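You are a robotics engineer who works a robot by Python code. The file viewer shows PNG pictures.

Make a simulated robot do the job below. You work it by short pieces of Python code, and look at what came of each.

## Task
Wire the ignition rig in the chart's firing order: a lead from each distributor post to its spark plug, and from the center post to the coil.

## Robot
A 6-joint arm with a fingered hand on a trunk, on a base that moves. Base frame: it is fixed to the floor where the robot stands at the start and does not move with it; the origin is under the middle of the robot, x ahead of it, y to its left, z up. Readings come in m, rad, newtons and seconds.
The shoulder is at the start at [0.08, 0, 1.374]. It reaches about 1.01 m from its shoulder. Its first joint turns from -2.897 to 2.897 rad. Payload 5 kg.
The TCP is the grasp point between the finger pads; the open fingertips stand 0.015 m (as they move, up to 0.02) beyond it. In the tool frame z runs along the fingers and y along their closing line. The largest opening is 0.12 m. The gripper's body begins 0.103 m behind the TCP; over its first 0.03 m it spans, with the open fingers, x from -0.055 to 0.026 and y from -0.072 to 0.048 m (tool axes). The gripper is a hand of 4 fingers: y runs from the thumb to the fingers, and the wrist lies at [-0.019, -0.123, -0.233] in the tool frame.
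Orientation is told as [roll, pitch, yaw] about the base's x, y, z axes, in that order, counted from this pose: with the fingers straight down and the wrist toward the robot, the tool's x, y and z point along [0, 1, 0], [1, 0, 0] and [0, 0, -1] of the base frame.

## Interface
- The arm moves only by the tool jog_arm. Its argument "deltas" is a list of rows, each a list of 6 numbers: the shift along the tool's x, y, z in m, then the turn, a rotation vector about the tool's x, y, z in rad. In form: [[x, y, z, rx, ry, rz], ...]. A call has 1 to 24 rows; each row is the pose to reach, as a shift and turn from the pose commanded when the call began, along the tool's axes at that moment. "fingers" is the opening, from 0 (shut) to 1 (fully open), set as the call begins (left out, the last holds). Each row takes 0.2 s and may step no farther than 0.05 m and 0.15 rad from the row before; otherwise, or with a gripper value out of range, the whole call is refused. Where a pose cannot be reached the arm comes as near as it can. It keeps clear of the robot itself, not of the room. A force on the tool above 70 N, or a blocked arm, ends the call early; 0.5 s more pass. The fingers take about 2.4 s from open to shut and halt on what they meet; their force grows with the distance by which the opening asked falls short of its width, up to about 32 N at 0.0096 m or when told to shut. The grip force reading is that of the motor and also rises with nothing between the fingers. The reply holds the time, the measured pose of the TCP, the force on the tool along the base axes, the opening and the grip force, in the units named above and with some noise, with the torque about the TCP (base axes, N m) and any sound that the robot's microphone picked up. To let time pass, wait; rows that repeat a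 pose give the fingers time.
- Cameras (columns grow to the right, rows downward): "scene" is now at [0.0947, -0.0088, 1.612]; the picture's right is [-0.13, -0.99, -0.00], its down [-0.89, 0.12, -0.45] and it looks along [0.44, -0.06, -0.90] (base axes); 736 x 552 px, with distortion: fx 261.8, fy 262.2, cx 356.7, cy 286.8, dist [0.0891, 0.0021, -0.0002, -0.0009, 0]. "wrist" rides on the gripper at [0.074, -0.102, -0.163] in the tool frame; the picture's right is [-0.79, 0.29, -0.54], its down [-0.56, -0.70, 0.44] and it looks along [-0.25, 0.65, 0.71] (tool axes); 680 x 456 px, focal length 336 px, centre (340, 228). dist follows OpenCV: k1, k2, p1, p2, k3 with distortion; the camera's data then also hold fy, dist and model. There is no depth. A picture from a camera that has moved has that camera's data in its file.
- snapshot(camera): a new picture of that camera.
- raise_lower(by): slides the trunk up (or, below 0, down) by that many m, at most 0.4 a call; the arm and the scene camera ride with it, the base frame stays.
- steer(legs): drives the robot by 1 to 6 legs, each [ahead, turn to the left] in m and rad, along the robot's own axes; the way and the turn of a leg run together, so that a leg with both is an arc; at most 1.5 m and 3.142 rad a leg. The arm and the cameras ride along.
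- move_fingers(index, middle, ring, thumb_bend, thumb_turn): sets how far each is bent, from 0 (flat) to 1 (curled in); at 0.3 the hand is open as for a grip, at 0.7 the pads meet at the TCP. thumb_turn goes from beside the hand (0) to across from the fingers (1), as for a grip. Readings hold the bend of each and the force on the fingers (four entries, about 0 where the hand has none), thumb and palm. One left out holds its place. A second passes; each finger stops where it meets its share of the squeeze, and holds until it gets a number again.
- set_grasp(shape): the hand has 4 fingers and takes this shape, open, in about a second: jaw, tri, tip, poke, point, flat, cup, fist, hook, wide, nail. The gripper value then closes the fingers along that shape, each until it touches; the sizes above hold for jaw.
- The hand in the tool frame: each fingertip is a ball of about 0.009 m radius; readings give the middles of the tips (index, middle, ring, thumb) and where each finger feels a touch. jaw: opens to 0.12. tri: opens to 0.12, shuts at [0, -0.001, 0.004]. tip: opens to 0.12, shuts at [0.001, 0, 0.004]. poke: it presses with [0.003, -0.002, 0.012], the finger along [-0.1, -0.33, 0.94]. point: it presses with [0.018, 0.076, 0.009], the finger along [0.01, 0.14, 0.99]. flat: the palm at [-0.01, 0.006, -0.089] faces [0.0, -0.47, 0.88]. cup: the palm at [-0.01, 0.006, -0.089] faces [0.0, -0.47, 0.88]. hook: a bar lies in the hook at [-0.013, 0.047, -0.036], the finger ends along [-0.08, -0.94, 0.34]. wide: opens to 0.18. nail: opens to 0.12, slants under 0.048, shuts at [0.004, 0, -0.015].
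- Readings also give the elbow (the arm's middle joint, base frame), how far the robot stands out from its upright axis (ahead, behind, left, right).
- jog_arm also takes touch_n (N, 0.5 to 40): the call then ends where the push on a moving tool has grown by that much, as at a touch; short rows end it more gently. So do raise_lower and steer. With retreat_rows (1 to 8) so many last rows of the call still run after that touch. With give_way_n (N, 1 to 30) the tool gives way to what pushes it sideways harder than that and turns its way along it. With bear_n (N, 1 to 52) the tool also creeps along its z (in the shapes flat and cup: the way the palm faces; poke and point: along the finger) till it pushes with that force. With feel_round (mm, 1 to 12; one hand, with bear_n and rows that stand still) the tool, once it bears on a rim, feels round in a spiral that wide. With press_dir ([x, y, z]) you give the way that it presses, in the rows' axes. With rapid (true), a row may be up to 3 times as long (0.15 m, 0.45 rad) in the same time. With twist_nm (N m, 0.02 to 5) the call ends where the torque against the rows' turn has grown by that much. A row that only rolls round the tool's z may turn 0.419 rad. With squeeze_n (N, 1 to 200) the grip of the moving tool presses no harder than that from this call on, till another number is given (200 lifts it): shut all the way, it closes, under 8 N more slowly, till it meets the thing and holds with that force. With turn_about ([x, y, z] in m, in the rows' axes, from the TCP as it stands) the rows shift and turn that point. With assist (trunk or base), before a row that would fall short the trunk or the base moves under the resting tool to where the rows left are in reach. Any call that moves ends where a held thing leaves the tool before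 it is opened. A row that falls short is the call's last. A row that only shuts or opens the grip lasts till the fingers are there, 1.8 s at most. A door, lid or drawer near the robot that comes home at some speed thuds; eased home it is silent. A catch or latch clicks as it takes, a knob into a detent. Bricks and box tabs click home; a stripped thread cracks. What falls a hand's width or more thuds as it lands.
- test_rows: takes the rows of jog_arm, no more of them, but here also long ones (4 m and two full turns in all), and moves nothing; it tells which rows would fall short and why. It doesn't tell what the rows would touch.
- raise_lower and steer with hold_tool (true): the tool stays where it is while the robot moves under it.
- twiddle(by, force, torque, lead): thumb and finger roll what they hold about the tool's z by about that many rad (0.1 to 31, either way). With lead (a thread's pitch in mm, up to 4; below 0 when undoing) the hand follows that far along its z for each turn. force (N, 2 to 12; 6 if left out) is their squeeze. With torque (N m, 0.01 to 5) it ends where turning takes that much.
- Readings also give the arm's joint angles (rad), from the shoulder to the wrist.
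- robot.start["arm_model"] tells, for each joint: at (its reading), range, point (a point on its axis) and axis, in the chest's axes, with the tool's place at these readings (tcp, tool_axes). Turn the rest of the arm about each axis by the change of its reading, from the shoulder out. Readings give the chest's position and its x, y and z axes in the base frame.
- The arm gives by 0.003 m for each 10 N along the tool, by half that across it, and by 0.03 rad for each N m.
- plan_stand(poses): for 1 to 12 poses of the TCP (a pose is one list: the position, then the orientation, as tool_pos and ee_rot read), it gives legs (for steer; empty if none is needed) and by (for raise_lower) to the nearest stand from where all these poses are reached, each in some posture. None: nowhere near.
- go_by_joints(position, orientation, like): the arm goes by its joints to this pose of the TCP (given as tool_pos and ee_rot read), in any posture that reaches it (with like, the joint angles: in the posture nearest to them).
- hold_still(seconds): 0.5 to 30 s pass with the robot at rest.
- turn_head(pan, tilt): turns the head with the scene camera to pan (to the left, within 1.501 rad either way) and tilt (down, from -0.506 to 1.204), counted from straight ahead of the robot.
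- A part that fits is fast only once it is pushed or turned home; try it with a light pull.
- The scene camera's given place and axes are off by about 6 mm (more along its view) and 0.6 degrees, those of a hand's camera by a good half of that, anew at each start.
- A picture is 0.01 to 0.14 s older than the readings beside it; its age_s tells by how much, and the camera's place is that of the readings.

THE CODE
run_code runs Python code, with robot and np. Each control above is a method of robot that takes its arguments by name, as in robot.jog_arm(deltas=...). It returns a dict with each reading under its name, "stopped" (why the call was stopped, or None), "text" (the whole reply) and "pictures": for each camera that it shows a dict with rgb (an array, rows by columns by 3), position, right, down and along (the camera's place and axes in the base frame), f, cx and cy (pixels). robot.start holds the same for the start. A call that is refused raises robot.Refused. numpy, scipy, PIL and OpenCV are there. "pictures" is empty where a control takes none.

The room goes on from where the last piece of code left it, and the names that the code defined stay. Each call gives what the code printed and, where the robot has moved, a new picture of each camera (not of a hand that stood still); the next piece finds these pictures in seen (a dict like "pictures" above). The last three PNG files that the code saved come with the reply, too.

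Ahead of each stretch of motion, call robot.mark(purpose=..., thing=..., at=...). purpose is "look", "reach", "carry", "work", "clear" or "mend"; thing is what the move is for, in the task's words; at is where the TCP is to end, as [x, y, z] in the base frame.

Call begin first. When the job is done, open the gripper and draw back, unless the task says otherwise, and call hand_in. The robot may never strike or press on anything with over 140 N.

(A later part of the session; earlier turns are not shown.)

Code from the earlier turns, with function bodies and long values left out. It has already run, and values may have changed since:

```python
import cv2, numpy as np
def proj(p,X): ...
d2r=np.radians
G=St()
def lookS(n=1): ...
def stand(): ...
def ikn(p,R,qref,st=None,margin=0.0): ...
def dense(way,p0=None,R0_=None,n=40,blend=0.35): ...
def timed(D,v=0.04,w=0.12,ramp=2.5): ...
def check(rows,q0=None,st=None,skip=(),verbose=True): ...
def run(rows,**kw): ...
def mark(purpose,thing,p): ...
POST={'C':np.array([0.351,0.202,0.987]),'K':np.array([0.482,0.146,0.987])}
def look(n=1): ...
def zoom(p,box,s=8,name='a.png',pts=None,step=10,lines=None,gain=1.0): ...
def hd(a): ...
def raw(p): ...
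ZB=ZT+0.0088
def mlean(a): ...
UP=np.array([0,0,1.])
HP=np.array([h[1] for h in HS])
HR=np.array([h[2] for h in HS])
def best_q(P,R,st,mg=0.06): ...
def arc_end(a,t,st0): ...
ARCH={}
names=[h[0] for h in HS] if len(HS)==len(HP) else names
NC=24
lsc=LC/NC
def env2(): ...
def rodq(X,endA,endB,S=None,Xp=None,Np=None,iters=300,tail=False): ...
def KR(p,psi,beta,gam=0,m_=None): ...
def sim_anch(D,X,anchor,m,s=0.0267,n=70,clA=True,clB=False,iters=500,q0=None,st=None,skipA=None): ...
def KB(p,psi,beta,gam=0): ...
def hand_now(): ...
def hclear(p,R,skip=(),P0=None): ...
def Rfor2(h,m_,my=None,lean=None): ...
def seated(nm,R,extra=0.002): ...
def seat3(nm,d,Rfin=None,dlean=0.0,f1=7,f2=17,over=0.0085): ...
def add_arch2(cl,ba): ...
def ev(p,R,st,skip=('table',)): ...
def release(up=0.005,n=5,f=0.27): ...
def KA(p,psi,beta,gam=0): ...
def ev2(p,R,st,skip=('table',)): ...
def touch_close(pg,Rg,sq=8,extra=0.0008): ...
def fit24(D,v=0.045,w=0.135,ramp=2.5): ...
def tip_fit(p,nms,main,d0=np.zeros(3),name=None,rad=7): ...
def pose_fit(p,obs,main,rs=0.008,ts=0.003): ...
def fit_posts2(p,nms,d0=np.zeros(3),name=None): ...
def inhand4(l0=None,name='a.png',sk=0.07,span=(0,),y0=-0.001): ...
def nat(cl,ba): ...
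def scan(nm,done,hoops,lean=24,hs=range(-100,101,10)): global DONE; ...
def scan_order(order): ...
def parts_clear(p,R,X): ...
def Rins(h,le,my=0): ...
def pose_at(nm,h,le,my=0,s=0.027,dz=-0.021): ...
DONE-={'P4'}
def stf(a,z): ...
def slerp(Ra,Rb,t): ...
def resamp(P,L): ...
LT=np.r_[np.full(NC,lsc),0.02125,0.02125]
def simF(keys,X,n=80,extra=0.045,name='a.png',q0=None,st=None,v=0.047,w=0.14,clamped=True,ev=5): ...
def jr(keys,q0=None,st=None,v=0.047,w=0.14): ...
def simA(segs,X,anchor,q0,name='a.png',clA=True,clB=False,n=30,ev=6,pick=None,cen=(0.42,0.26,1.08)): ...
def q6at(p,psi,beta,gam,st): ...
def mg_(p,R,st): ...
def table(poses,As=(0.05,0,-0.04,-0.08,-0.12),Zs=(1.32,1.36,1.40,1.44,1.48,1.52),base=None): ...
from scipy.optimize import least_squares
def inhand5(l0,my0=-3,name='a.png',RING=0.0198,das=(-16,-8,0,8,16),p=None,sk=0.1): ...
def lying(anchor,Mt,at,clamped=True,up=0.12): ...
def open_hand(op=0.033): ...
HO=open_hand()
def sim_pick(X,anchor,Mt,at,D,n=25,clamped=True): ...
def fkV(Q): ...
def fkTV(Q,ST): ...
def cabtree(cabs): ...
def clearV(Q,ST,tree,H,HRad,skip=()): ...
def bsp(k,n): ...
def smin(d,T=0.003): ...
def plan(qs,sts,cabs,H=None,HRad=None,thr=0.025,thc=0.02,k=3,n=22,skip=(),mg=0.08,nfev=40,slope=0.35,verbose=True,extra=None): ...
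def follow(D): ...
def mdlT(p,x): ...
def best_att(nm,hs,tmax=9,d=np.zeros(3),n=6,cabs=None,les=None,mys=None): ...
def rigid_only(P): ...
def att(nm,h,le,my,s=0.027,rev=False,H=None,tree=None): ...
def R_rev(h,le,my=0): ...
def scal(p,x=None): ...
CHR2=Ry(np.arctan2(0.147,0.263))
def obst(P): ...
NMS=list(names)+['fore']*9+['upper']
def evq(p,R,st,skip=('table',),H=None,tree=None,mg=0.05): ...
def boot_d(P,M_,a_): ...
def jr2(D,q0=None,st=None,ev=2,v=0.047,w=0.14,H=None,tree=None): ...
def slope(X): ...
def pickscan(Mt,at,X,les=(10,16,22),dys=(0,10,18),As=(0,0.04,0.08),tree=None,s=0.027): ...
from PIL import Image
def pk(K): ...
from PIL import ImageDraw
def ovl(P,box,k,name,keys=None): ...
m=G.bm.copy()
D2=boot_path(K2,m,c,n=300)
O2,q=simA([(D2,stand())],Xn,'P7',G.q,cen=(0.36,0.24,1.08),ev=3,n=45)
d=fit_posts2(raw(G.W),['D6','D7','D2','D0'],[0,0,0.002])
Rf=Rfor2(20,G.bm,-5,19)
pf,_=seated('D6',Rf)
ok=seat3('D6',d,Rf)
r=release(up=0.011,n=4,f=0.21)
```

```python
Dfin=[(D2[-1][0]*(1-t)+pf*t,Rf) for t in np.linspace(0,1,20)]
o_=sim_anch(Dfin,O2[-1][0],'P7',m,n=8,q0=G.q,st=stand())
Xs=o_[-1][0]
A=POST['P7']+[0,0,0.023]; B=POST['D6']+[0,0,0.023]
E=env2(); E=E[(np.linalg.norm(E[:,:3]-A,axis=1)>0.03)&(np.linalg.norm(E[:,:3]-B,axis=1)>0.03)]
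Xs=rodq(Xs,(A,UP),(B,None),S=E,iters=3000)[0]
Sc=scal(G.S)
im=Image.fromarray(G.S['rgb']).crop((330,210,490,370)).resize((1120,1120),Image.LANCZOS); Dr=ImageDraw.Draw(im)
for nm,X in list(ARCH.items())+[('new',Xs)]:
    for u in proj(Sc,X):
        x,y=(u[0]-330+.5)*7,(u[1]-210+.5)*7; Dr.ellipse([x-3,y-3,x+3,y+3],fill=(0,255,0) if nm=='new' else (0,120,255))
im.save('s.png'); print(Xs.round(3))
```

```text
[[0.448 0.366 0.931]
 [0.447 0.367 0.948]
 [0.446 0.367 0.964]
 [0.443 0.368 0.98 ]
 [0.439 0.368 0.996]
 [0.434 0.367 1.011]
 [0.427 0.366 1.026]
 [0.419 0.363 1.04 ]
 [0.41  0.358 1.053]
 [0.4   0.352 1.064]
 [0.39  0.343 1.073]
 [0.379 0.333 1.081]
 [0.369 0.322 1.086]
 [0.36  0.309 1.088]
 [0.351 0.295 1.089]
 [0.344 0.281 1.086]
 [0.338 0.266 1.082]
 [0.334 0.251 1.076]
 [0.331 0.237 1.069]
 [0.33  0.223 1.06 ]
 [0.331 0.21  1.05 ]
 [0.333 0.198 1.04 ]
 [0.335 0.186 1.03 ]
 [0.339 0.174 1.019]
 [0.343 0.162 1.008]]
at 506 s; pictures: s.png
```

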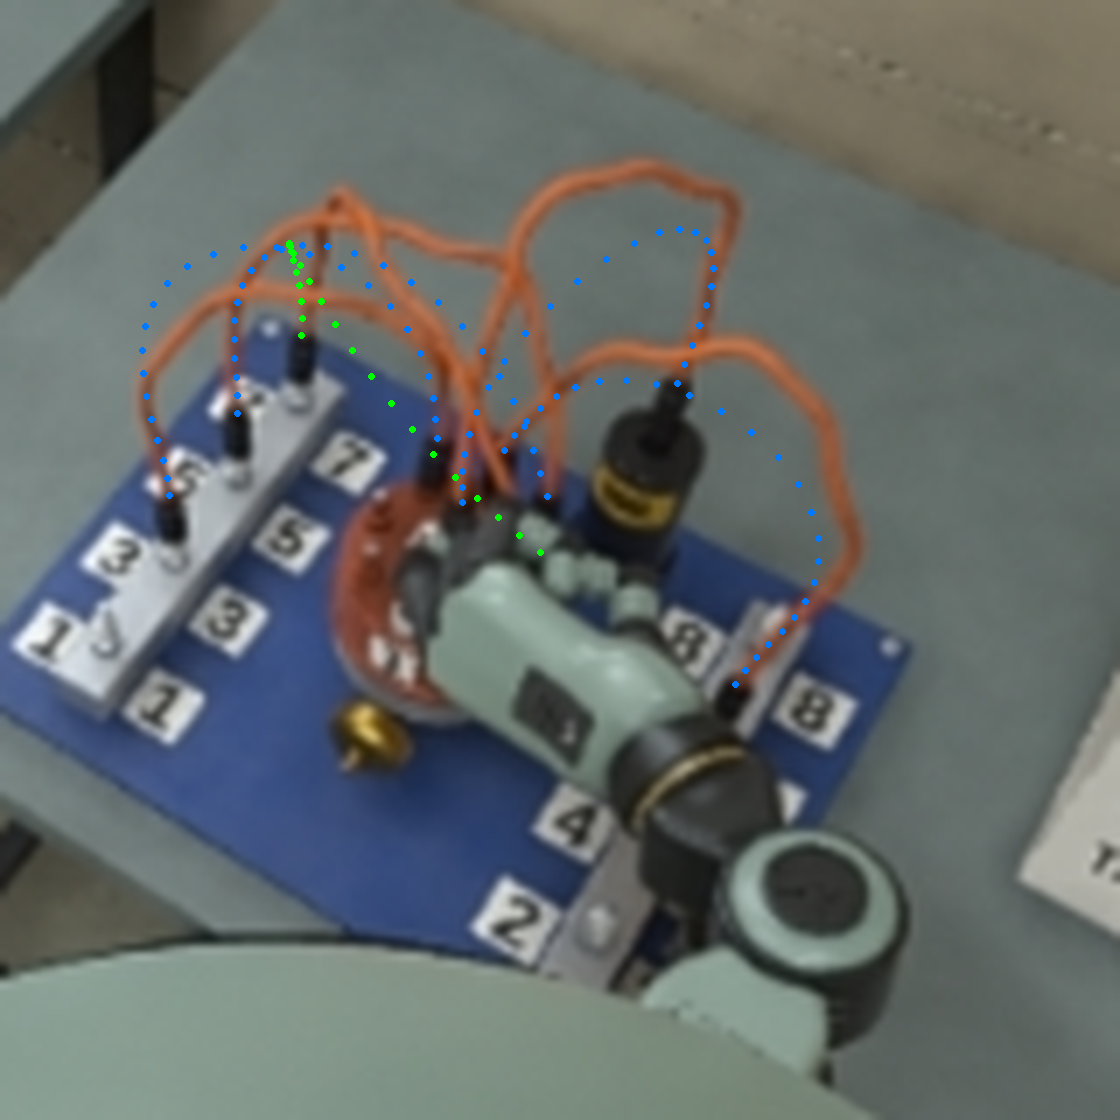

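```python
Z=lambda L:[((x/7+330-.5),(y/7+210-.5)) for x,y in L]
TR={'P6D4':Z([(738,683),(790,635),(845,575),(858,535),(838,480),(828,420),(795,380),(750,348),(700,350),(660,356),(620,351),(580,372),(545,408),(510,445)]),
'KC':Z([(680,380),(700,330),(715,275),(735,215),(725,193),(690,183),(650,165),(610,178),(560,190),(525,225),(510,270),(490,330),(472,390),(462,450),(460,500)]),
'P5D5':Z([(237,405),(233,340),(238,290),(265,250),(305,222),(350,220),(400,230),(440,250),(490,256),(520,275),(538,330),(552,400),(556,450),(550,495)]),
'P3D3':Z([(168,495),(155,440),(146,385),(180,335),(225,297),(270,290),(320,297),(370,303),(410,325),(440,360),(445,400),(438,440)]),
'P7D6':Z([(303,335),(312,280),(322,230),(340,192),(365,210),(380,260),(410,300),(445,345),(475,410),(510,490)])}
ARCH['P7D6']=Xs
def seg_dist(U,Pl):
    a=Pl[:-1]; b=Pl[1:]; ab=b-a
    t=np.clip(((U[:,None]-a)*ab).sum(2)/((ab*ab).sum(1)+1e-12),0,1)
    return np.linalg.norm(U[:,None]-(a+t[...,None]*ab),axis=2).min(1)
def fit_arch(X0,obs,L=None,Ls=0.03,prior=0.04,clamp=True):
    # obs: list of (camera, polyline pixels, sigma)
    n=len(X0); B=bsp(9,n)
    C0=np.linalg.lstsq(B,X0,rcond=None)[0]; C0[0]=X0[0]; C0[-1]=X0[-1]
    def mk(x): return B@np.r_[[C0[0]],x.reshape(-1,3),[C0[-1]]]
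    def res(x):
        X=mk(x); l=np.linalg.norm(np.diff(X,axis=0),axis=1)
        o=[(l-l.mean())/0.001,[(l.sum()-(L or 0.39))/Ls],((X-X0)/prior).ravel()/3,np.diff(X,2,axis=0).ravel()/0.003]
        if clamp: o.append((X[1]-X[0])[:2]/0.002)
        for P,U,sg in obs: o.append(seg_dist(np.array(U,float),proj(P,X))/sg)
        return np.concatenate(o)
    s=least_squares(res,C0[1:-1].ravel(),x_scale=0.01)
    X=mk(s.x); return X,np.linalg.norm(np.diff(X,axis=0),axis=1).sum(),s.cost
S_D6=Sc
FA={}
for k in TR:
    X,L_,c_=fit_arch(ARCH[k],[(Sc,TR[k],0.8)])
    FA[k]=X; print(k,'L %.3f'%L_,'cost %.1f'%c_,'top',X[X[:,2].argmax()].round(3),'model top',ARCH[k][ARCH[k][:,2].argmax()].round(3))
W=raw(G.W); im=Image.fromarray(W['rgb']).resize((1360,912),Image.LANCZOS); Dr=ImageDraw.Draw(im)
for (k,X),col in zip(FA.items(),[(0,255,0),(0,120,255),(255,0,255),(255,255,0),(0,255,255)]):
    for u in proj(W,X):
        x,y=(u[0]+.5)*2,(u[1]+.5)*2; Dr.ellipse([x-3,y-3,x+3,y+3],fill=col)
im.save('w.png')
```

```text
P6D4 L 0.381 cost 16.9 top [0.437 0.106 1.099] model top [0.382 0.112 1.122]
KC L 0.392 cost 18.0 top [0.454 0.21  1.156] model top [0.412 0.181 1.163]
P5D5 L 0.401 cost 15.4 top [0.412 0.281 1.108] model top [0.377 0.286 1.114]
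P3D3 L 0.362 cost 9.8 top [0.352 0.305 1.106] model top [0.351 0.331 1.122]
P7D6 L 0.421 cost 23.2 top [0.38  0.296 1.108] model top [0.351 0.295 1.089]
at 506 s; pictures: w.png
```

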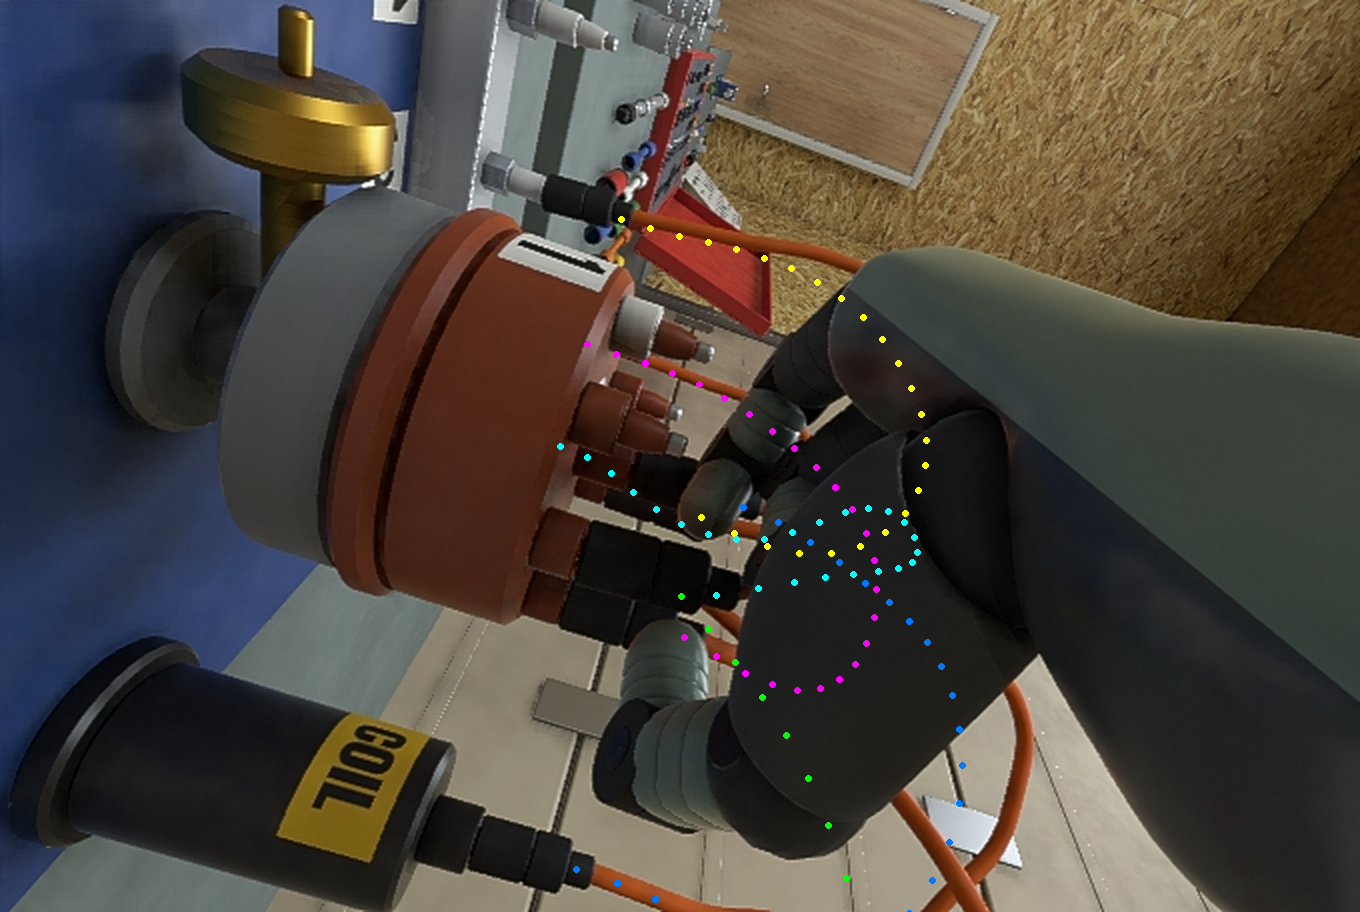

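```python
Z2=lambda L:[((x/2-.5),(y/2-.5)) for x,y in L]
W_D6=dict(W)
TW={'KC':Z2([(600,875),(680,905),(930,905),(990,855),(1020,780),(1025,720),(1010,685)]),
'P6D4':Z2([(705,610),(738,630),(895,795),(935,845),(975,908)]),
'P3D3':Z2([(640,219),(720,238),(800,250),(860,265)]),
'P5D5':Z2([(655,365),(740,393),(805,432),(712,640),(735,655)])}
for k in TR:
    obs=[(Sc,TR[k],0.8)]+([(W,TW[k],2.0)] if k in TW else [])
    X,L_,c_=fit_arch(ARCH[k],obs,L=0.43,Ls=0.02 if k in('KC','P6D4') else 0.004,prior=0.06)
    FA[k]=X; print(k,'L %.3f'%L_,'cost %.1f'%c_,'top',X[X[:,2].argmax()].round(3),'model top',ARCH[k][ARCH[k][:,2].argmax()].round(3))
def show_arch(W,FA,name='w.png',k=2):
    im=Image.fromarray(W['rgb']).resize((W['rgb'].shape[1]*k,W['rgb'].shape[0]*k),Image.LANCZOS); Dr=ImageDraw.Draw(im)
    for (k_,X),col in zip(FA.items(),[(0,255,0),(0,120,255),(255,0,255),(255,255,0),(0,255,255),(255,255,255),(0,0,0),(255,0,0),(0,128,0)]):
        X=X[(X-W['position'])@W['along']>0.02]
        if len(X)==0: continue
        for u in proj(W,X):
            x,y=(u[0]+.5)*k,(u[1]+.5)*k; Dr.ellipse([x-2,y-2,x+2,y+2],fill=col)
    im.save(name)
show_arch(W,FA)
```

```text
P6D4 L 0.420 cost 19.8 top [0.41  0.104 1.129] model top [0.382 0.112 1.122]
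KC L 0.413 cost 23.1 top [0.44  0.205 1.172] model top [0.412 0.181 1.163]
P5D5 L 0.429 cost 17.8 top [0.391 0.276 1.131] model top [0.377 0.286 1.114]
P3D3 L 0.428 cost 15.3 top [0.32  0.299 1.142] model top [0.351 0.331 1.122]
P7D6 L 0.429 cost 10.3 top [0.376 0.284 1.12 ] model top [0.351 0.295 1.089]
at 506 s; pictures: w.png
```

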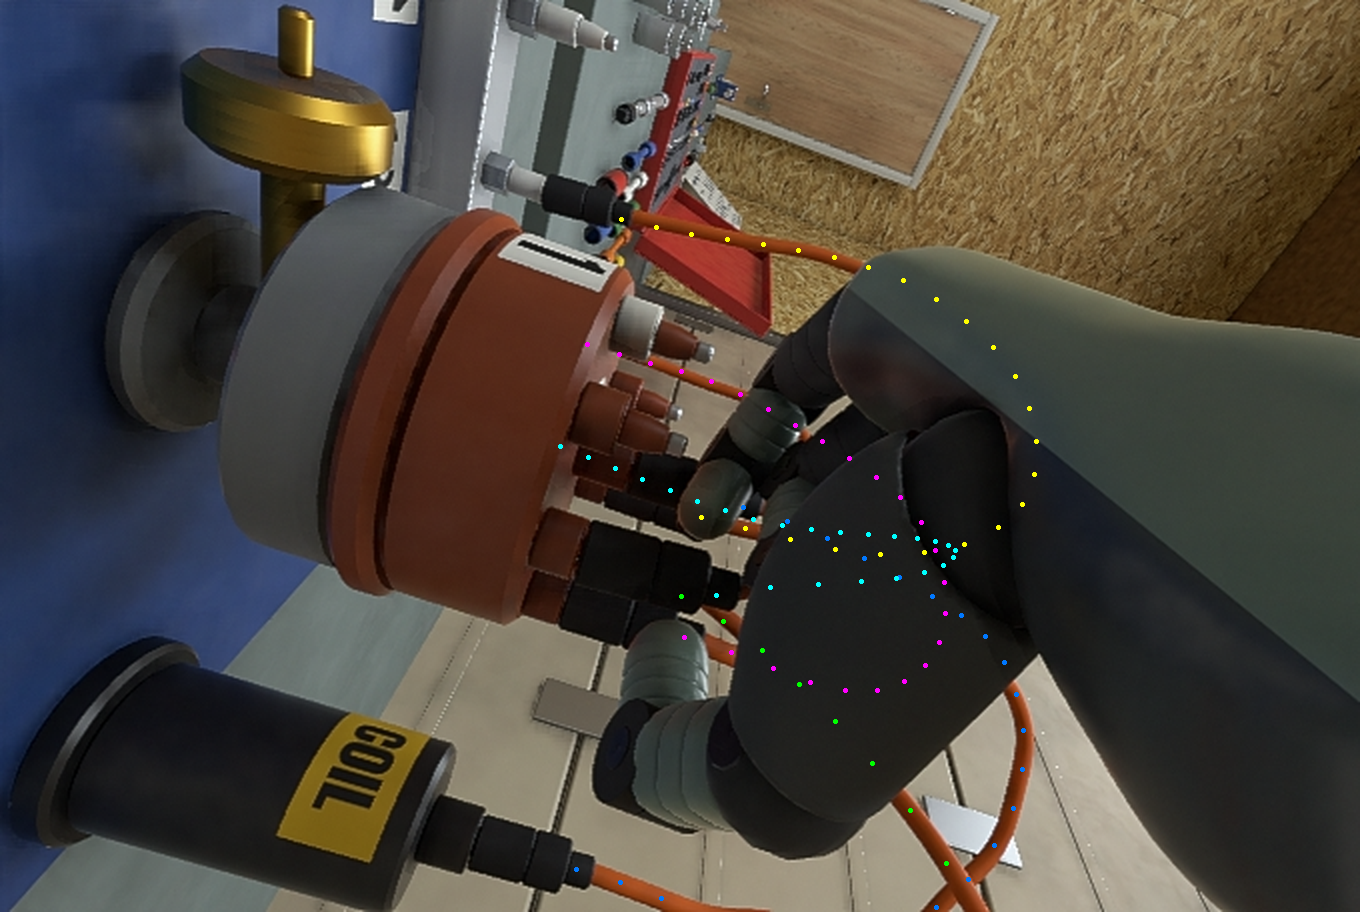

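```python
for k in TR:
    obs=[(Sc,TR[k],0.8)]+([(W,TW[k],2.0)] if k in TW else [])
    X,L_,c_=fit_arch(ARCH[k],obs,L=0.417,Ls=0.003,prior=0.06); ARCH[k]=X
    print(k,X[X[:,2].argmax()].round(3))
treeA=cabtree(list(ARCH.values()))
print(lsc); lsc=0.0172; LT[:NC]=lsc
M1=np.array([0.7881,-0.1218,ZB]); a1=d2r(90)
print(stand())
for le in (-20,-10,0,10):
  for dy in (0,-15,-30):
    pin=M1-0.027*hd(a1); pin[2]=0.83
    p,R=KR(pin,90+dy,0,-1.2,mlean(d2r(le)))
    o=[]
    for a_ in (0.25,0.29,0.33,0.37):
        bb=None
        for z in np.arange(1.3,1.561,0.01):
            e=evq(p,R,stf(a_,z))
            if e and e[0][2]>0.5:
                sc=min(e[1],0.03)+min(e[3],0.02)
                if bb is None or sc>bb[2]: bb=(z,e,sc)
        o.append('-' if bb is None else 'z%.2f q3 %.2f r%.0f %s c%.0f'%(bb[0],bb[1][0][2],bb[1][1]*1e3,bb[1][2],bb[1][3]*1e3))
    print(le,dy,' | '.join(o))
```

```text
P6D4 [0.411 0.105 1.128]
KC [0.44  0.205 1.172]
P5D5 [0.399 0.279 1.122]
P3D3 [0.324 0.303 1.135]
P7D6 [0.382 0.285 1.112]
0.016333333333333335
(np.float64(-0.2401132055985484), np.float64(-0.02031005901491244), np.float64(0.4973380675808858), np.float64(1.5409))
-20 0 z1.37 q3 0.56 r12 fore c-13 | z1.42 q3 0.54 r15 fore c-5 | z1.46 q3 0.52 r18 fore c5 | z1.49 q3 0.53 r21 fore c12
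-20 -15 z1.36 q3 0.53 r33 idx c-26 | z1.41 q3 0.54 r33 idx c-19 | z1.45 q3 0.56 r33 idx c-11 | z1.49 q3 0.50 r33 idx c13
-20 -30 z1.32 q3 0.54 r33 idx c-53 | z1.30 q3 0.90 r30 fore c-40 | z1.43 q3 0.54 r33 idx c-22 | z1.47 q3 0.53 r33 idx c-2
-10 0 z1.35 q3 0.53 r-14 fore c-3 | z1.40 q3 0.52 r-12 fore c2 | z1.44 q3 0.51 r-9 fore c10 | z1.47 q3 0.52 r-4 fore c15
-10 -15 z1.36 q3 0.52 r8 fore c-11 | z1.41 q3 0.52 r11 fore c-4 | z1.45 q3 0.52 r15 fore c5 | z1.48 q3 0.54 r19 fore c10
-10 -30 z1.35 q3 0.51 r35 fore c-24 | z1.40 q3 0.54 r36 idx c-20 | z1.44 q3 0.57 r36 idx c-14 | z1.48 q3 0.53 r36 idx c7
0 0 z1.31 q3 0.53 r-43 fore c3 | z1.36 q3 0.55 r-38 fore c1 | z1.40 q3 0.55 r-34 fore c2 | z1.43 q3 0.57 r-29 fore c2
0 -15 z1.35 q3 0.51 r-18 fore c2 | z1.39 q3 0.57 r-16 fore c-5 | z1.43 q3 0.56 r-13 fore c0 | z1.46 q3 0.58 r-10 fore c3
0 -30 z1.36 q3 0.54 r2 fore c-10 | z1.41 q3 0.53 r5 fore c-3 | z1.45 q3 0.52 r8 fore c6 | z1.48 q3 0.54 r13 fore c11
10 0 - | z1.31 q3 0.53 r-44 fore c7 | z1.35 q3 0.56 r-42 fore c2 | z1.39 q3 0.52 r-42 fore c11
10 -15 z1.32 q3 0.55 r-47 fore c5 | z1.37 q3 0.54 r-42 fore c5 | z1.41 q3 0.52 r-38 fore c9 | z1.44 q3 0.52 r-34 fore c12
10 -30 z1.36 q3 0.55 r-25 fore c2 | z1.41 q3 0.51 r-24 fore c10 | z1.44 q3 0.56 r-21 fore c4 | z1.47 q3 0.55 r-18 fore c9
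at 506 s; pictures: none, as the robot has not moved
```

```python
def scan_att(nm,les,hs,mys,stands,s=0.027,H=None):
    for le in les:
      for h in hs:
        best=None
        for my in mys:
            p,R,b,cb=att(nm,h,le,my,s=s,rev=False,H=HP if H is None else H,tree=treeA)
            sc=min(b[0],0.01)+0.3*min(cb[0],0.01)-0.0001*abs(my+4)
            if best is None or sc>best[0]: best=(sc,my,b,cb,p,R)
        _,my,b,cb,p,R=best
        o=[]
        for st in stands:
            x=mg_(p,R,st)
            o.append('%2d'%min(99,100*x) if x>=0 else ' -')
        print(le,h,my,'rigid %.1f %s %s'%(b[0]*1e3,b[1],b[2]),'cab %.1f %s'%(cb[0]*1e3,cb[1]),' '.join(o))
sts=[stf(a,z) for z in (1.42,1.48,1.54) for a in (-0.12,-0.06,0,0.06)]
scan_att('P4',(10,16,22,28),(-25,-15,-5,5,15,60,70,80,90),(-10,-5,0),sts)
```

```text
10 -25 0 rigid 2.7 P2 thumb cab 54.4 idx 14  0  -  - 15  3  -  -  -  5  -  -
10 -15 0 rigid 9.0 P2 thumb cab 56.7 idx 14  1  -  -  -  -  -  - 23 10  -  -
10 -5 -5 rigid 8.4 P2 palm cab 58.6 idx 11  5  -  -  -  -  -  - 26 15  4  -
10 5 -10 rigid 6.5 P2 palm cab 59.9 thumb  4  5  2  -  -  -  -  - 19 12  8  5
10 15 -10 rigid 3.9 P2 palm cab 57.3 thumb  3  5  5  3  -  -  -  - 17  9  6  4
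10 60 -10 rigid 6.8 P2 idx cab 42.9 thumb  -  -  -  -  -  -  -  -  -  -  -  -
10 70 -5 rigid 11.6 P2 idx cab 34.8 thumb  -  -  -  -  -  -  -  -  -  -  -  -
10 80 -5 rigid 19.1 P2 idx cab 28.6 thumb  -  -  -  -  -  -  -  -  -  -  -  -
10 90 0 rigid 5.2 chart flange cab 21.8 thumb  -  -  -  -  -  -  -  -  -  -  -  -
16 -25 0 rigid 8.6 P2 thumb cab 54.5 idx 15  1  -  - 17  3  -  - 20  8  -  -
16 -15 -5 rigid 12.2 P2 thumb cab 56.2 idx 15  2  -  - 16  4  -  - 14  4  -  -
16 -5 -5 rigid 14.6 P2 palm cab 58.6 idx 18  6  -  -  9  8  -  -  -  -  -  -
16 5 -5 rigid 12.0 P2 palm cab 59.4 thumb 24 13  3  -  4  4  2  -  -  -  -  -
16 15 -10 rigid 10.9 P2 palm cab 57.4 thumb 20 21 11  4  -  1  1  0  -  -  -  -
16 60 -10 rigid 9.8 P2 idx cab 42.8 thumb  -  -  -  -  -  -  0  -  -  -  -  2
16 70 -5 rigid 13.2 P2 idx cab 34.3 thumb  -  -  -  -  -  -  -  -  -  -  -  -
16 80 -5 rigid 19.9 P2 idx cab 28.0 thumb  -  -  -  -  -  -  -  -  -  -  -  -
16 90 0 rigid 13.8 P6 thumb cab 21.1 thumb  -  -  -  -  -  -  -  -  -  -  -  -
22 -25 -5 rigid 10.9 P2 thumb cab 53.9 idx 16  2  -  - 17  4  -  -  -  5  -  -
22 -15 -5 rigid 17.1 P2 thumb cab 56.2 idx 17  4  -  - 18  5  -  -  7  8  -  -
22 -5 -5 rigid 21.5 P2 palm cab 58.6 idx 20  8  -  - 22 10  -  -  4  6  3  -
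22 5 -5 rigid 18.9 P2 palm cab 59.4 thumb 26 15  4  - 25 16  6  -  0  2  0  -
22 15 -5 rigid 16.7 P2 palm cab 56.7 thumb 34 23 13  5 16 17 15  6  -  -  -  -
22 60 -5 rigid 9.8 P2 idx cab 40.5 thumb  -  -  -  -  -  4  -  -  -  -  4  0
22 70 -5 rigid 15.1 P2 idx cab 33.7 thumb  -  -  -  -  -  -  -  -  -  -  -  -
22 80 -5 rigid 19.9 P6 thumb cab 27.4 thumb  -  -  -  -  -  -  -  -  -  -  -  -
22 90 -5 rigid 14.2 P6 thumb cab 22.1 thumb  -  -  -  -  -  -  -  -  -  -  -  -
28 -25 -5 rigid 16.8 P2 thumb cab 53.9 idx 18  4  -  - 19  5  -  - 22  8  -  -
28 -15 -5 rigid 22.4 P2 thumb cab 56.2 idx 19  6  -  - 20  7  -  - 23 10  -  -
28 -5 -5 rigid 28.8 P2 palm cab 58.6 idx 23 11  -  - 24 11  0  - 27 15  3  -
28 5 -5 rigid 26.0 P2 palm cab 59.4 thumb 29 17  7  - 30 18  7  - 21 21 11  2
28 15 -5 rigid 22.9 P2 idx cab 56.7 thumb 36 25 15  7 33 26 16  7 12 13 11  7
28 60 -5 rigid 13.0 P2 idx cab 39.9 thumb  -  2  -  -  -  -  -  -  -  -  9  0
28 70 -5 rigid 16.7 P2 idx cab 33.1 thumb  -  -  -  -  -  -  -  -  -  -  -  -
28 80 -5 rigid 19.7 P6 thumb cab 26.9 thumb  -  -  -  -  -  -  -  -  -  -  -  -
28 90 -5 rigid 14.1 P6 thumb cab 21.5 thumb  -  -  -  -  -  -  -  -  -  -  -  -
at 506 s; pictures: none, as the robot has not moved
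```

```python
def pick_eval(Mt,at,X,le,dy,As,Zs=np.arange(1.36,1.561,0.01),base=None,tree=None):
    pin=Mt-0.027*hd(at); pin[2]=0.83
    p,R=KR(pin,np.degrees(at)+dy,0,-1.2,mlean(d2r(le)))
    dd=cabtree([X[:-1]]).query(p+HO@R.T)[0]-HR-0.0035
    o=[]
    for a_ in As:
        bb=None
        for z in Zs:
            st=stf(a_,z) if base is None else list(arc_end(a_,0,base))+[z]
            e=evq(p,R,st,tree=tree)
            if e and e[0][2]>0.5:
                sc=min(e[1],0.02)*2+min(e[3],0.02)
                if bb is None or sc>bb[2]: bb=(z,e,sc)
        o.append('-' if bb is None else 'z%.2f q7 %.1f r%.0f %s c%.0f %s'%(bb[0],bb[1][0][5],bb[1][1]*1e3,bb[1][2],bb[1][3]*1e3,bb[1][4]))
    print('  le',le,'dy',dy,'own %.0f %s'%(dd.min()*1e3,names[dd.argmin()]),' | '.join(o))
for (nu,nv) in [(0.58,-0.045),(0.62,-0.05),(0.65,-0.05),(0.64,-0.085)]:
  for a_ in (-15,10):
    Mt_=np.array([nu,nv,ZB])+0.0425*hd(d2r(a_))
    X=lying('P4',Mt_,d2r(a_))
    print((nu,nv),a_,np.round(slope(X),0),'top %.3f'%X[:,2].max())
    for le,dy in ((14,0),(14,18)):
        pick_eval(Mt_,d2r(a_),X,le,dy,(0.2,0.28,0.36))
```

```text
(0.58, -0.045) -15 [ 58. -19.] top 1.008
  le 14 dy 0 own -15 palm z1.43 q7 1.9 r18 fore c5 fore | z1.49 q7 1.9 r15 fore c6 fore | z1.51 q7 1.8 r8 fore c-4 fore
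  le 14 dy 18 own -17 palm z1.43 q7 1.6 r26 idx c-9 fore | z1.47 q7 1.5 r20 fore c3 fore | z1.52 q7 1.5 r18 fore c9 fore
(0.58, -0.045) 10 [ 58. -19.] top 1.008
  le 14 dy 0 own -18 palm z1.44 q7 1.5 r33 idx c-11 fore | z1.47 q7 1.4 r21 fore c1 fore | z1.53 q7 1.3 r21 fore c7 fore
  le 14 dy 18 own -17 flange z1.36 q7 1.0 r22 fore c-42 fore | z1.43 q7 0.9 r29 ring c-33 fore | z1.49 q7 0.8 r21 fore c-20 fore
(0.62, -0.05) -15 [ 40. -18.] top 0.990
  le 14 dy 0 own -8 ring z1.39 q7 1.9 r21 fore c5 fore | z1.46 q7 1.9 r19 fore c7 fore | z1.52 q7 1.8 r19 fore c-22 fore
  le 14 dy 18 own 6 ring z1.40 q7 1.5 r31 fore c-10 fore | z1.46 q7 1.5 r21 fore c3 fore | z1.51 q7 1.5 r21 fore c1 fore
(0.62, -0.05) 10 [ 40. -18.] top 0.990
  le 14 dy 0 own 4 ring z1.41 q7 1.4 r34 ring c-11 fore | z1.46 q7 1.4 r22 fore c3 fore | z1.51 q7 1.3 r19 fore c7 fore
  le 14 dy 18 own 12 mid z1.56 q7 1.4 r25 ring c-37 fore | z1.42 q7 0.9 r25 ring c-26 fore | z1.49 q7 0.8 r20 fore c-11 fore
(0.65, -0.05) -15 [ 28. -16.] top 0.973
  le 14 dy 0 own 0 ring z1.37 q7 1.9 r20 fore c5 fore | z1.45 q7 1.9 r22 fore c-4 fore | z1.50 q7 1.8 r20 fore c-21 fore
  le 14 dy 18 own 9 ring z1.38 q7 1.5 r28 fore c-6 fore | z1.45 q7 1.5 r20 fore c7 fore | z1.50 q7 1.5 r21 fore c-3 fore
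(0.65, -0.05) 10 [ 28. -16.] top 0.973
  le 14 dy 0 own 8 ring z1.38 q7 1.4 r31 fore c-9 fore | z1.45 q7 1.4 r21 fore c3 fore | z1.50 q7 1.3 r20 fore c2 fore
  le 14 dy 18 own 14 thumb z1.54 q7 1.4 r36 ring c-29 fore | z1.44 q7 1.0 r35 fore c-19 fore | z1.49 q7 0.9 r22 fore c-3 fore
(0.64, -0.085) -15 [ 28. -22.] top 0.972
  le 14 dy 0 own 2 ring z1.36 q7 1.8 r17 ring c-13 fore | z1.43 q7 1.8 r17 ring c-2 fore | z1.48 q7 1.7 r17 fore c-3 fore
  le 14 dy 18 own 12 ring z1.37 q7 1.5 r12 ring c-23 fore | z1.40 q7 1.4 r12 ring c-10 fore | z1.48 q7 1.4 r12 ring c1 fore
(0.64, -0.085) 10 [ 28. -22.] top 0.972
  le 14 dy 0 own 11 ring z1.52 q7 1.7 r13 ring c-29 fore | z1.41 q7 1.3 r13 ring c-18 fore | z1.48 q7 1.2 r13 ring c-2 fore
  le 14 dy 18 own 12 thumb z1.54 q7 1.3 r19 ring c-12 fore | z1.56 q7 1.1 r19 ring c-33 fore | z1.46 q7 0.7 r19 ring c-21 fore
at 506 s; pictures: none, as the robot has not moved
```

```python
print(G.r['stands out'],G.r['robot x, y, heading'],G.r['trunk travel left (down, up)'])
for a_,z in ((0.33,1.45),(0.35,1.47),(0.37,1.48),(0.39,1.50)):
    st=stf(a_,z); print('stand',np.round(st,3))
    for (u,v,psi,le) in [(0.788,-0.149,78,-15),(0.788,-0.149,75,-13),(0.785,-0.10,80,-2),(0.78,-0.05,84,10),(0.775,0.0,88,20),(0.77,0.0,80,26),(0.77,0.03,90,26),(0.77,0.06,90,26),(0.75,0.03,90,26)]:
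        p,R=KR((u,v,0.83),psi,0,-1.2,mlean(d2r(le)))
        e=evq(p,R,st)
        print('  ',(u,v,psi,le),'-' if e is None else (e[0].round(2),'r%.0f %s c%.0f %s'%(e[1]*1e3,e[2],e[3]*1e3,e[4])))
```

```text
[0.619, 0.296, 0.338, 0.338] [-0.2285, -0.0701, 0.72] [-0.82, 0.02]
stand [0.05  0.137 0.497 1.45 ]
   (0.788, -0.149, 78, -15) (array([ 0.94,  0.74,  0.56, -0.11, -0.64, -0.26]), 'r25 fore c-5 fore')
   (0.788, -0.149, 75, -13) (array([ 0.94,  0.75,  0.54, -0.12, -0.64, -0.19]), 'r24 fore c-2 fore')
   (0.785, -0.1, 80, -2) (array([ 0.96,  0.68,  0.69,  0.2 , -0.76, -0.4 ]), 'r18 fore c-16 fore')
   (0.78, -0.05, 84, 10) (array([ 0.97,  0.66,  0.71,  0.46, -0.86, -0.52]), 'r14 fore c-23 fore')
   (0.775, 0.0, 88, 20) (array([ 0.96,  0.65,  0.67,  0.66, -0.93, -0.6 ]), 'r20 fore c-26 fore')
   (0.77, 0.0, 80, 26) (array([ 0.98,  0.59,  0.75,  0.7 , -0.92, -0.47]), 'r15 fore c-37 fore')
   (0.77, 0.03, 90, 26) (array([ 0.95,  0.65,  0.63,  0.77, -0.97, -0.64]), 'r25 fore c-28 fore')
   (0.77, 0.06, 90, 26) (array([ 0.91,  0.59,  0.75,  0.73, -0.98, -0.56]), 'r51 fore c-51 fore')
   (0.75, 0.03, 90, 26) (array([ 0.97,  0.57,  0.79,  0.74, -1.04, -0.6 ]), 'r20 fore c-40 fore')
stand [0.067 0.147 0.497 1.47 ]
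   (0.788, -0.149, 78, -15) (array([ 0.97,  0.72,  0.53, -0.09, -0.59, -0.3 ]), 'r27 fore c5 fore')
   (0.788, -0.149, 75, -13) (array([ 0.97,  0.73,  0.52, -0.09, -0.6 , -0.23]), 'r26 fore c9 fore')
   (0.785, -0.1, 80, -2) (array([ 0.98,  0.66,  0.67,  0.23, -0.73, -0.45]), 'r19 fore c-10 fore')
   (0.78, -0.05, 84, 10) (array([ 1.  ,  0.64,  0.68,  0.5 , -0.83, -0.58]), 'r15 fore c-15 fore')
   (0.775, 0.0, 88, 20) (array([ 0.99,  0.64,  0.64,  0.69, -0.91, -0.67]), 'r21 fore c-17 fore')
   (0.77, 0.0, 80, 26) (array([ 1.01,  0.58,  0.71,  0.74, -0.9 , -0.54]), 'r16 fore c-32 fore')
   (0.77, 0.03, 90, 26) (array([ 0.98,  0.64,  0.59,  0.8 , -0.96, -0.71]), 'r27 fore c-18 fore')
   (0.77, 0.06, 90, 26) (array([ 0.94,  0.57,  0.72,  0.76, -0.97, -0.62]), 'r52 fore c-45 fore')
   (0.75, 0.03, 90, 26) (array([ 1.  ,  0.55,  0.75,  0.76, -1.02, -0.66]), 'r20 fore c-38 fore')
stand [0.085 0.156 0.497 1.48 ]
   (0.788, -0.149, 78, -15) (array([ 1.  ,  0.68,  0.58, -0.06, -0.6 , -0.34]), 'r29 fore c0 fore')
   (0.788, -0.149, 75, -13) (array([ 1.  ,  0.69,  0.57, -0.06, -0.6 , -0.28]), 'r28 fore c3 fore')
   (0.785, -0.1, 80, -2) (array([ 1.01,  0.62,  0.7 ,  0.26, -0.73, -0.49]), 'r21 fore c-14 fore')
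   (0.78, -0.05, 84, 10) (array([ 1.02,  0.6 ,  0.71,  0.51, -0.84, -0.62]), 'r17 fore c-17 fore')
   (0.775, 0.0, 88, 20) (array([ 1.02,  0.6 ,  0.67,  0.7 , -0.93, -0.7 ]), 'r23 fore c-19 fore')
   (0.77, 0.0, 80, 26) (array([ 1.04,  0.55,  0.73,  0.75, -0.91, -0.57]), 'r17 fore c-34 fore')
   (0.77, 0.03, 90, 26) (array([ 1.01,  0.61,  0.62,  0.8 , -0.97, -0.74]), 'r29 fore c-20 fore')
   (0.77, 0.06, 90, 26) (array([ 0.96,  0.54,  0.75,  0.77, -0.98, -0.65]), 'r53 fore c-47 fore')
   (0.75, 0.03, 90, 26) (array([ 1.03,  0.52,  0.77,  0.77, -1.03, -0.7 ]), 'r21 fore c-41 fore')
stand [0.103 0.166 0.497 1.5  ]
   (0.788, -0.149, 78, -15) (array([ 1.02,  0.67,  0.53, -0.03, -0.54, -0.39]), 'r31 fore c17 fore')
   (0.788, -0.149, 75, -13) (array([ 1.03,  0.68,  0.52, -0.04, -0.54, -0.32]), 'r30 fore c20 fore')
   (0.785, -0.1, 80, -2) (array([ 1.04,  0.61,  0.66,  0.3 , -0.69, -0.55]), 'r23 fore c-1 fore')
   (0.78, -0.05, 84, 10) (array([ 1.05,  0.59,  0.66,  0.55, -0.81, -0.69]), 'r18 fore c-4 fore')
   (0.775, 0.0, 88, 20) (array([ 1.05,  0.6 ,  0.61,  0.74, -0.9 , -0.78]), 'r24 fore c-4 fore')
   (0.77, 0.0, 80, 26) (array([ 1.07,  0.55,  0.67,  0.79, -0.89, -0.66]), 'r17 fore c-22 fore')
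   (0.77, 0.03, 90, 26) (array([ 1.04,  0.61,  0.55,  0.84, -0.95, -0.82]), 'r29 fore c-3 fore')
   (0.77, 0.06, 90, 26) (array([ 0.99,  0.53,  0.7 ,  0.8 , -0.96, -0.72]), 'r53 fore c-33 fore')
   (0.75, 0.03, 90, 26) (array([ 1.06,  0.52,  0.72,  0.8 , -1.01, -0.77]), 'r22 fore c-31 fore')
at 506 s; pictures: none, as the robot has not moved
```

```python
st0=stand(); st1=stf(0.37,1.483)
pin=M1-0.027*hd(a1); pin[2]=0.83
pg,Rg=KR(pin,76,0,-1.2,mlean(d2r(-14)))
ph=pg+[0,0.0,0.045]
q1=best_q(ph,Rg,st1,0.03); print(q1,evq(ph,Rg,st1)[1:])
zl=G.R[:,2].copy(); zl[2]=0; zl/=np.linalg.norm(zl)
Hn=hand_now()
for dirn in (20,30,40,50):
    for up in (0.004,0.012):
        o=[]
        for t in (0.25,0.5,0.75,1):
            pw=G.p-hd(d2r(dirn))*0.035*t+[0,0,up*t]
            o.append(hclear(pw,G.R,skip=[],P0=Hn)[0])
        print(dirn,up,o)
```

```text
[ 0.9947  0.6161  0.8352 -0.0569 -0.7891 -0.3113] (0.03304704972339665, 'fore', -0.013880220148440123, 'fore')
20 0.004 [(0.0045, 'thumb', 'D6'), (0.0093, 'thumb', 'D6'), (0.0095, 'idx', 'D7'), (0.011, 'idx', 'D7')]
20 0.012 [(0.0046, 'thumb', 'D6'), (0.0099, 'thumb', 'D6'), (0.0155, 'idx', 'D7'), (0.0188, 'idx', 'D7')]
30 0.004 [(0.0058, 'thumb', 'D6'), (0.009, 'idx', 'D7'), (0.0095, 'idx', 'D7'), (0.011, 'idx', 'D7')]
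30 0.012 [(0.0059, 'thumb', 'D6'), (0.0109, 'idx', 'D6'), (0.0155, 'idx', 'D7'), (0.0189, 'idx', 'D7')]
40 0.004 [(0.0058, 'idx', 'D6'), (0.007, 'idx', 'D6'), (0.0095, 'idx', 'D7'), (0.0118, 'idx', 'D7')]
40 0.012 [(0.0063, 'idx', 'D6'), (0.0083, 'idx', 'D6'), (0.0131, 'idx', 'D6'), (0.0195, 'idx', 'D6')]
50 0.004 [(0.0044, 'idx', 'D6'), (0.0041, 'idx', 'D6'), (0.0072, 'idx', 'D6'), (0.0124, 'idx', 'D7')]
50 0.012 [(0.0049, 'idx', 'D6'), (0.0057, 'idx', 'D6'), (0.0097, 'idx', 'D6'), (0.0158, 'idx', 'D6')]
at 506 s; pictures: none, as the robot has not moved
```

```python
pw=G.p-hd(d2r(28))*0.03+[0,0,0.012]
q0=ikn(G.p,G.R,G.q,st0,-0.05); qw=ikn(pw,G.R,q0,st0)
pm,Rm=KR((0.38,-0.16,1.17),85,0,10,mlean(0))
qm=best_q(pm,Rm,st0,0.03); print(qw,qm)
cabs=list(ARCH.values())
res=plan([[qw,qm],[qm,q1]],[st0,st1],cabs,skip=(),verbose=3,thr=0.04,thc=0.035,k=3,nfev=60)
```

```text
[ 0.6532 -0.0885  1.6534  1.3517 -1.1736 -2.7869] [ 0.9442  0.2983  2.0104  0.2607 -1.5233 -0.2638]
0 [0.33  0.157 1.009] [ 0.65 -0.09  1.65  1.35 -1.17 -2.79] rigid 0.016 idx cab 0.022 idx
3 [0.322 0.109 1.019] [ 0.8  -0.09  1.65  1.42 -1.29 -2.65] rigid 0.039 idx cab 0.043 idx
6 [0.333 0.06  1.03 ] [ 0.91 -0.05  1.64  1.45 -1.32 -2.49] rigid 0.072 idx cab 0.045 thumb
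9 [0.348 0.004 1.048] [ 1.   -0.03  1.66  1.46 -1.28 -2.31] rigid 0.113 idx cab 0.035 idx
12 [ 0.348 -0.056  1.081] [ 1.1  -0.05  1.77  1.43 -1.2  -2.13] rigid 0.165 idx cab 0.073 idx
15 [ 0.33  -0.116  1.128] [ 1.19 -0.11  1.96  1.35 -1.1  -1.94] rigid 0.223 idx cab 0.142 idx
18 [ 0.316 -0.176  1.173] [ 1.25 -0.13  2.11  1.18 -0.97 -1.72] rigid 0.251 idx cab 0.213 idx
21 [ 0.336 -0.248  1.207] [ 1.23 -0.04  2.13  0.9  -0.82 -1.44] rigid 0.246 idx cab 0.279 idx
24 [ 0.498 -0.16   1.178] [ 1.23 -0.04  2.13  0.9  -0.82 -1.44] rigid 0.107 idx cab 0.132 cam
27 [ 0.661 -0.071  1.149] [ 1.23 -0.04  2.13  0.9  -0.82 -1.44] rigid 0.063 thumb cab 0.035 fore
30 [ 0.676 -0.128  1.14 ] [ 1.29  0.07  1.99  0.94 -0.83 -1.47] rigid 0.040 thumb cab 0.036 fore
33 [ 0.691 -0.196  1.129] [ 1.38  0.22  1.79  1.02 -0.92 -1.52] rigid 0.042 thumb cab 0.046 fore
36 [ 0.705 -0.252  1.113] [ 1.43  0.39  1.57  1.02 -1.04 -1.52] rigid 0.047 cam cab 0.051 fore
39 [ 0.728 -0.273  1.077] [ 1.4   0.56  1.35  0.84 -1.16 -1.4 ] rigid 0.040 cam cab 0.046 fore
42 [ 0.75  -0.258  1.023] [ 1.28  0.68  1.15  0.51 -1.21 -1.14] rigid 0.053 cam cab 0.042 fore
45 [ 0.769 -0.22   0.959] [ 1.13  0.71  0.98  0.16 -1.12 -0.77] rigid 0.054 idx cab 0.026 fore
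48 [ 0.788 -0.156  0.861] [ 0.99  0.62  0.84 -0.06 -0.79 -0.31] rigid 0.033 fore cab -0.014 fore
at 506 s; pictures: none, as the robot has not moved
```

```python
ZL=1.483; dz=st0[3]-ZL
st1=stf(0.37,st0[3]); st2=stf(0.37,ZL)
ph=pg+[0,0.0,0.04]
q1=best_q(ph,Rg,st2,0.03)
pm,Rm=KR((0.37,-0.2,1.14),85,0,10,mlean(0))
qm=best_q(pm,Rm,st0,0.03)
res=plan([[qw,qm],[qm,q1]],[st0,st1],cabs,skip=(),verbose=3,thr=0.045,thc=0.015,k=3,nfev=60)
```

```text
0 [0.33  0.157 1.009] [ 0.65 -0.09  1.65  1.35 -1.17 -2.79] rigid 0.016 idx cab 0.022 idx
3 [0.325 0.115 1.017] [ 0.74 -0.12  1.73  1.31 -1.18 -2.62] rigid 0.031 idx cab 0.034 idx
6 [0.327 0.073 1.022] [ 0.82 -0.13  1.78  1.26 -1.18 -2.45] rigid 0.056 idx cab 0.053 thumb
9 [0.334 0.029 1.025] [ 0.89 -0.11  1.81  1.2  -1.17 -2.28] rigid 0.088 idx cab 0.049 idx
12 [ 0.342 -0.015  1.027] [ 0.95 -0.08  1.82  1.13 -1.18 -2.1 ] rigid 0.098 idx cab 0.039 idx
15 [ 0.35  -0.058  1.03 ] [ 1.   -0.04  1.82  1.04 -1.18 -1.92] rigid 0.119 idx cab 0.051 idx
18 [ 0.359 -0.102  1.033] [ 1.05  0.02  1.81  0.95 -1.19 -1.75] rigid 0.148 idx cab 0.081 idx
21 [ 0.367 -0.146  1.036] [ 1.08  0.09  1.78  0.85 -1.21 -1.57] rigid 0.137 idx cab 0.119 idx
24 [ 0.529 -0.058  1.036] [ 1.08  0.09  1.78  0.85 -1.21 -1.57] rigid 0.046 thumb cab 0.089 palm
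27 [0.692 0.031 1.036] [ 1.08  0.09  1.78  0.85 -1.21 -1.57] rigid 0.093 flange cab 0.016 fore
30 [ 0.706 -0.007  1.028] [ 1.09  0.16  1.71  0.75 -1.19 -1.41] rigid 0.076 flange cab 0.015 fore
33 [ 0.721 -0.042  1.018] [ 1.09  0.23  1.62  0.64 -1.16 -1.26] rigid 0.063 flange cab 0.016 fore
36 [ 0.737 -0.074  1.004] [ 1.09  0.31  1.51  0.52 -1.12 -1.11] rigid 0.057 flange cab 0.018 fore
39 [ 0.752 -0.101  0.985] [ 1.07  0.38  1.38  0.4  -1.05 -0.94] rigid 0.056 flange cab 0.015 fore
42 [ 0.766 -0.122  0.963] [ 1.05  0.45  1.23  0.26 -0.97 -0.76] rigid 0.054 fore cab 0.016 fore
45 [ 0.778 -0.141  0.938] [ 1.02  0.52  1.04  0.11 -0.87 -0.55] rigid 0.048 idx cab 0.022 fore
48 [ 0.788 -0.156  0.914] [ 0.99  0.62  0.81 -0.06 -0.77 -0.31] rigid 0.034 idx cab 0.042 fore
at 506 s; pictures: none, as the robot has not moved
```

```python
def ride_check(q,sa,sb,n=25,H=None,tree=None,ev=3):
    S=np.linspace(sa,sb,n); Q=np.tile(q,(n,1))
    p,R,dr,dc=clearV(Q,S,tree or treeA,HO if H is None else H,HR,())
    for i in list(range(0,n-1,ev))+[n-1]:
        print(i,p[i].round(3),'r %.0f %s c %.0f %s'%(dr[i].min()*1e3,NMS[dr[i].argmin()],dc[i].min()*1e3,NMS[dc[i].argmin()]))
    print('min',dr.min().round(3),dc.min().round(3))
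qm=res[0][1][-1]
ride_check(qm,st0,st1)
ride_check(q1,st1,st2,n=5,ev=1)
Sc=scal(G.S)
cs=np.array([(0.4925,-0.334,0.9595)])+np.array([(0,a*0.211,b*0.151) for a,b in ((1,1),(-1,1),(-1,-1),(1,-1),(1,1))])@CHR2.T
print(cs.round(3))
zoom(G.S,(460,250,730,430),4.5,'s.png',lines=[proj(Sc,cs)])
```

```text
0 [ 0.367 -0.146  1.036] r 137 idx c 119 idx
3 [ 0.407 -0.124  1.036] r 103 idx c 96 idx
6 [ 0.448 -0.102  1.036] r 78 idx c 81 idx
9 [ 0.489 -0.08   1.036] r 58 thumb c 83 idx
12 [ 0.529 -0.058  1.036] r 46 thumb c 89 palm
15 [ 0.57  -0.036  1.036] r 49 thumb c 59 cam
18 [ 0.611 -0.013  1.036] r 69 thumb c 38 cam
21 [0.651 0.009 1.036] r 82 flange c 41 fore
24 [0.692 0.031 1.036] r 93 flange c 16 fore
min 0.046 0.016
0 [ 0.788 -0.156  0.914] r 34 idx c 42 fore
1 [ 0.788 -0.156  0.899] r 34 idx c 28 fore
2 [ 0.788 -0.156  0.885] r 34 idx c 14 fore
3 [ 0.788 -0.156  0.871] r 34 idx c 1 fore
4 [ 0.788 -0.156  0.856] r 32 fore c -13 fore
min 0.032 -0.013
[[ 0.566 -0.123  1.091]
 [ 0.566 -0.545  1.091]
 [ 0.419 -0.545  0.828]
 [ 0.419 -0.123  0.828]
 [ 0.566 -0.123  1.091]]
at 506 s; pictures: s.png
```

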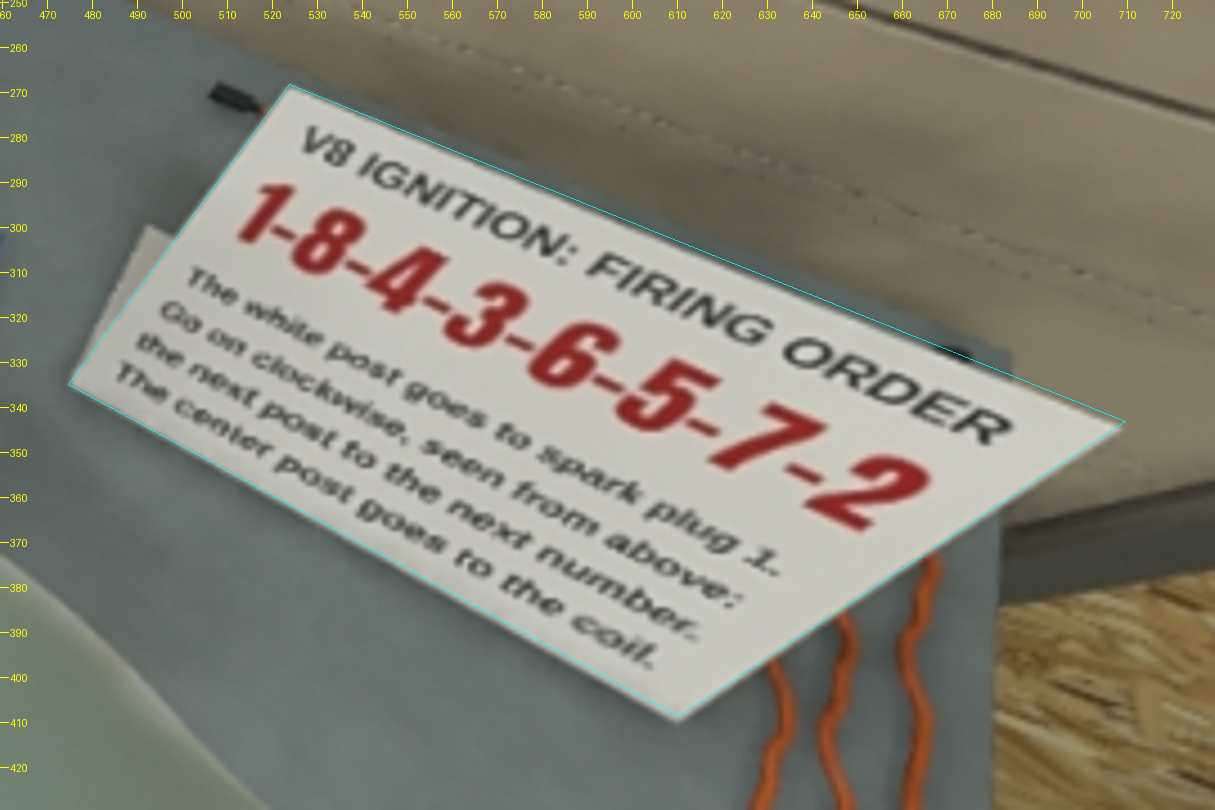

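```python
DA=dense([(pw,G.R.copy())],n=30)
rows=timed(DA,v=0.012,w=0.1,ramp=1.0)[:-1]+timed(res[0][0],v=0.034,w=0.13,ramp=1.4)
cc=check(rows,skip=())
mark('clear','lead on the distributor post for plug 7',rows[-1][0])
r=run(rows)
print(G.p,stand())
look(2); show_arch(raw(G.W),ARCH)
```

```text
rows 14 clear (-0.003, 'thumb', 'D6', 0) joint margin 0.09 max step 0.13 end q [ 1.08  0.09  1.79  0.85 -1.21 -1.57]
t 509.0 p [ 0.3675 -0.1464  1.0355] F [0.7 0.5 0.8] w 0.0268 grip 0.1 stop None {}
[ 0.3675 -0.1464  1.0355] (np.float64(-0.24016716862646298), np.float64(-0.020093061338385034), np.float64(0.49741342592436666), np.float64(1.5409))
at 509 s; pictures: scene, wrist, w.png
```

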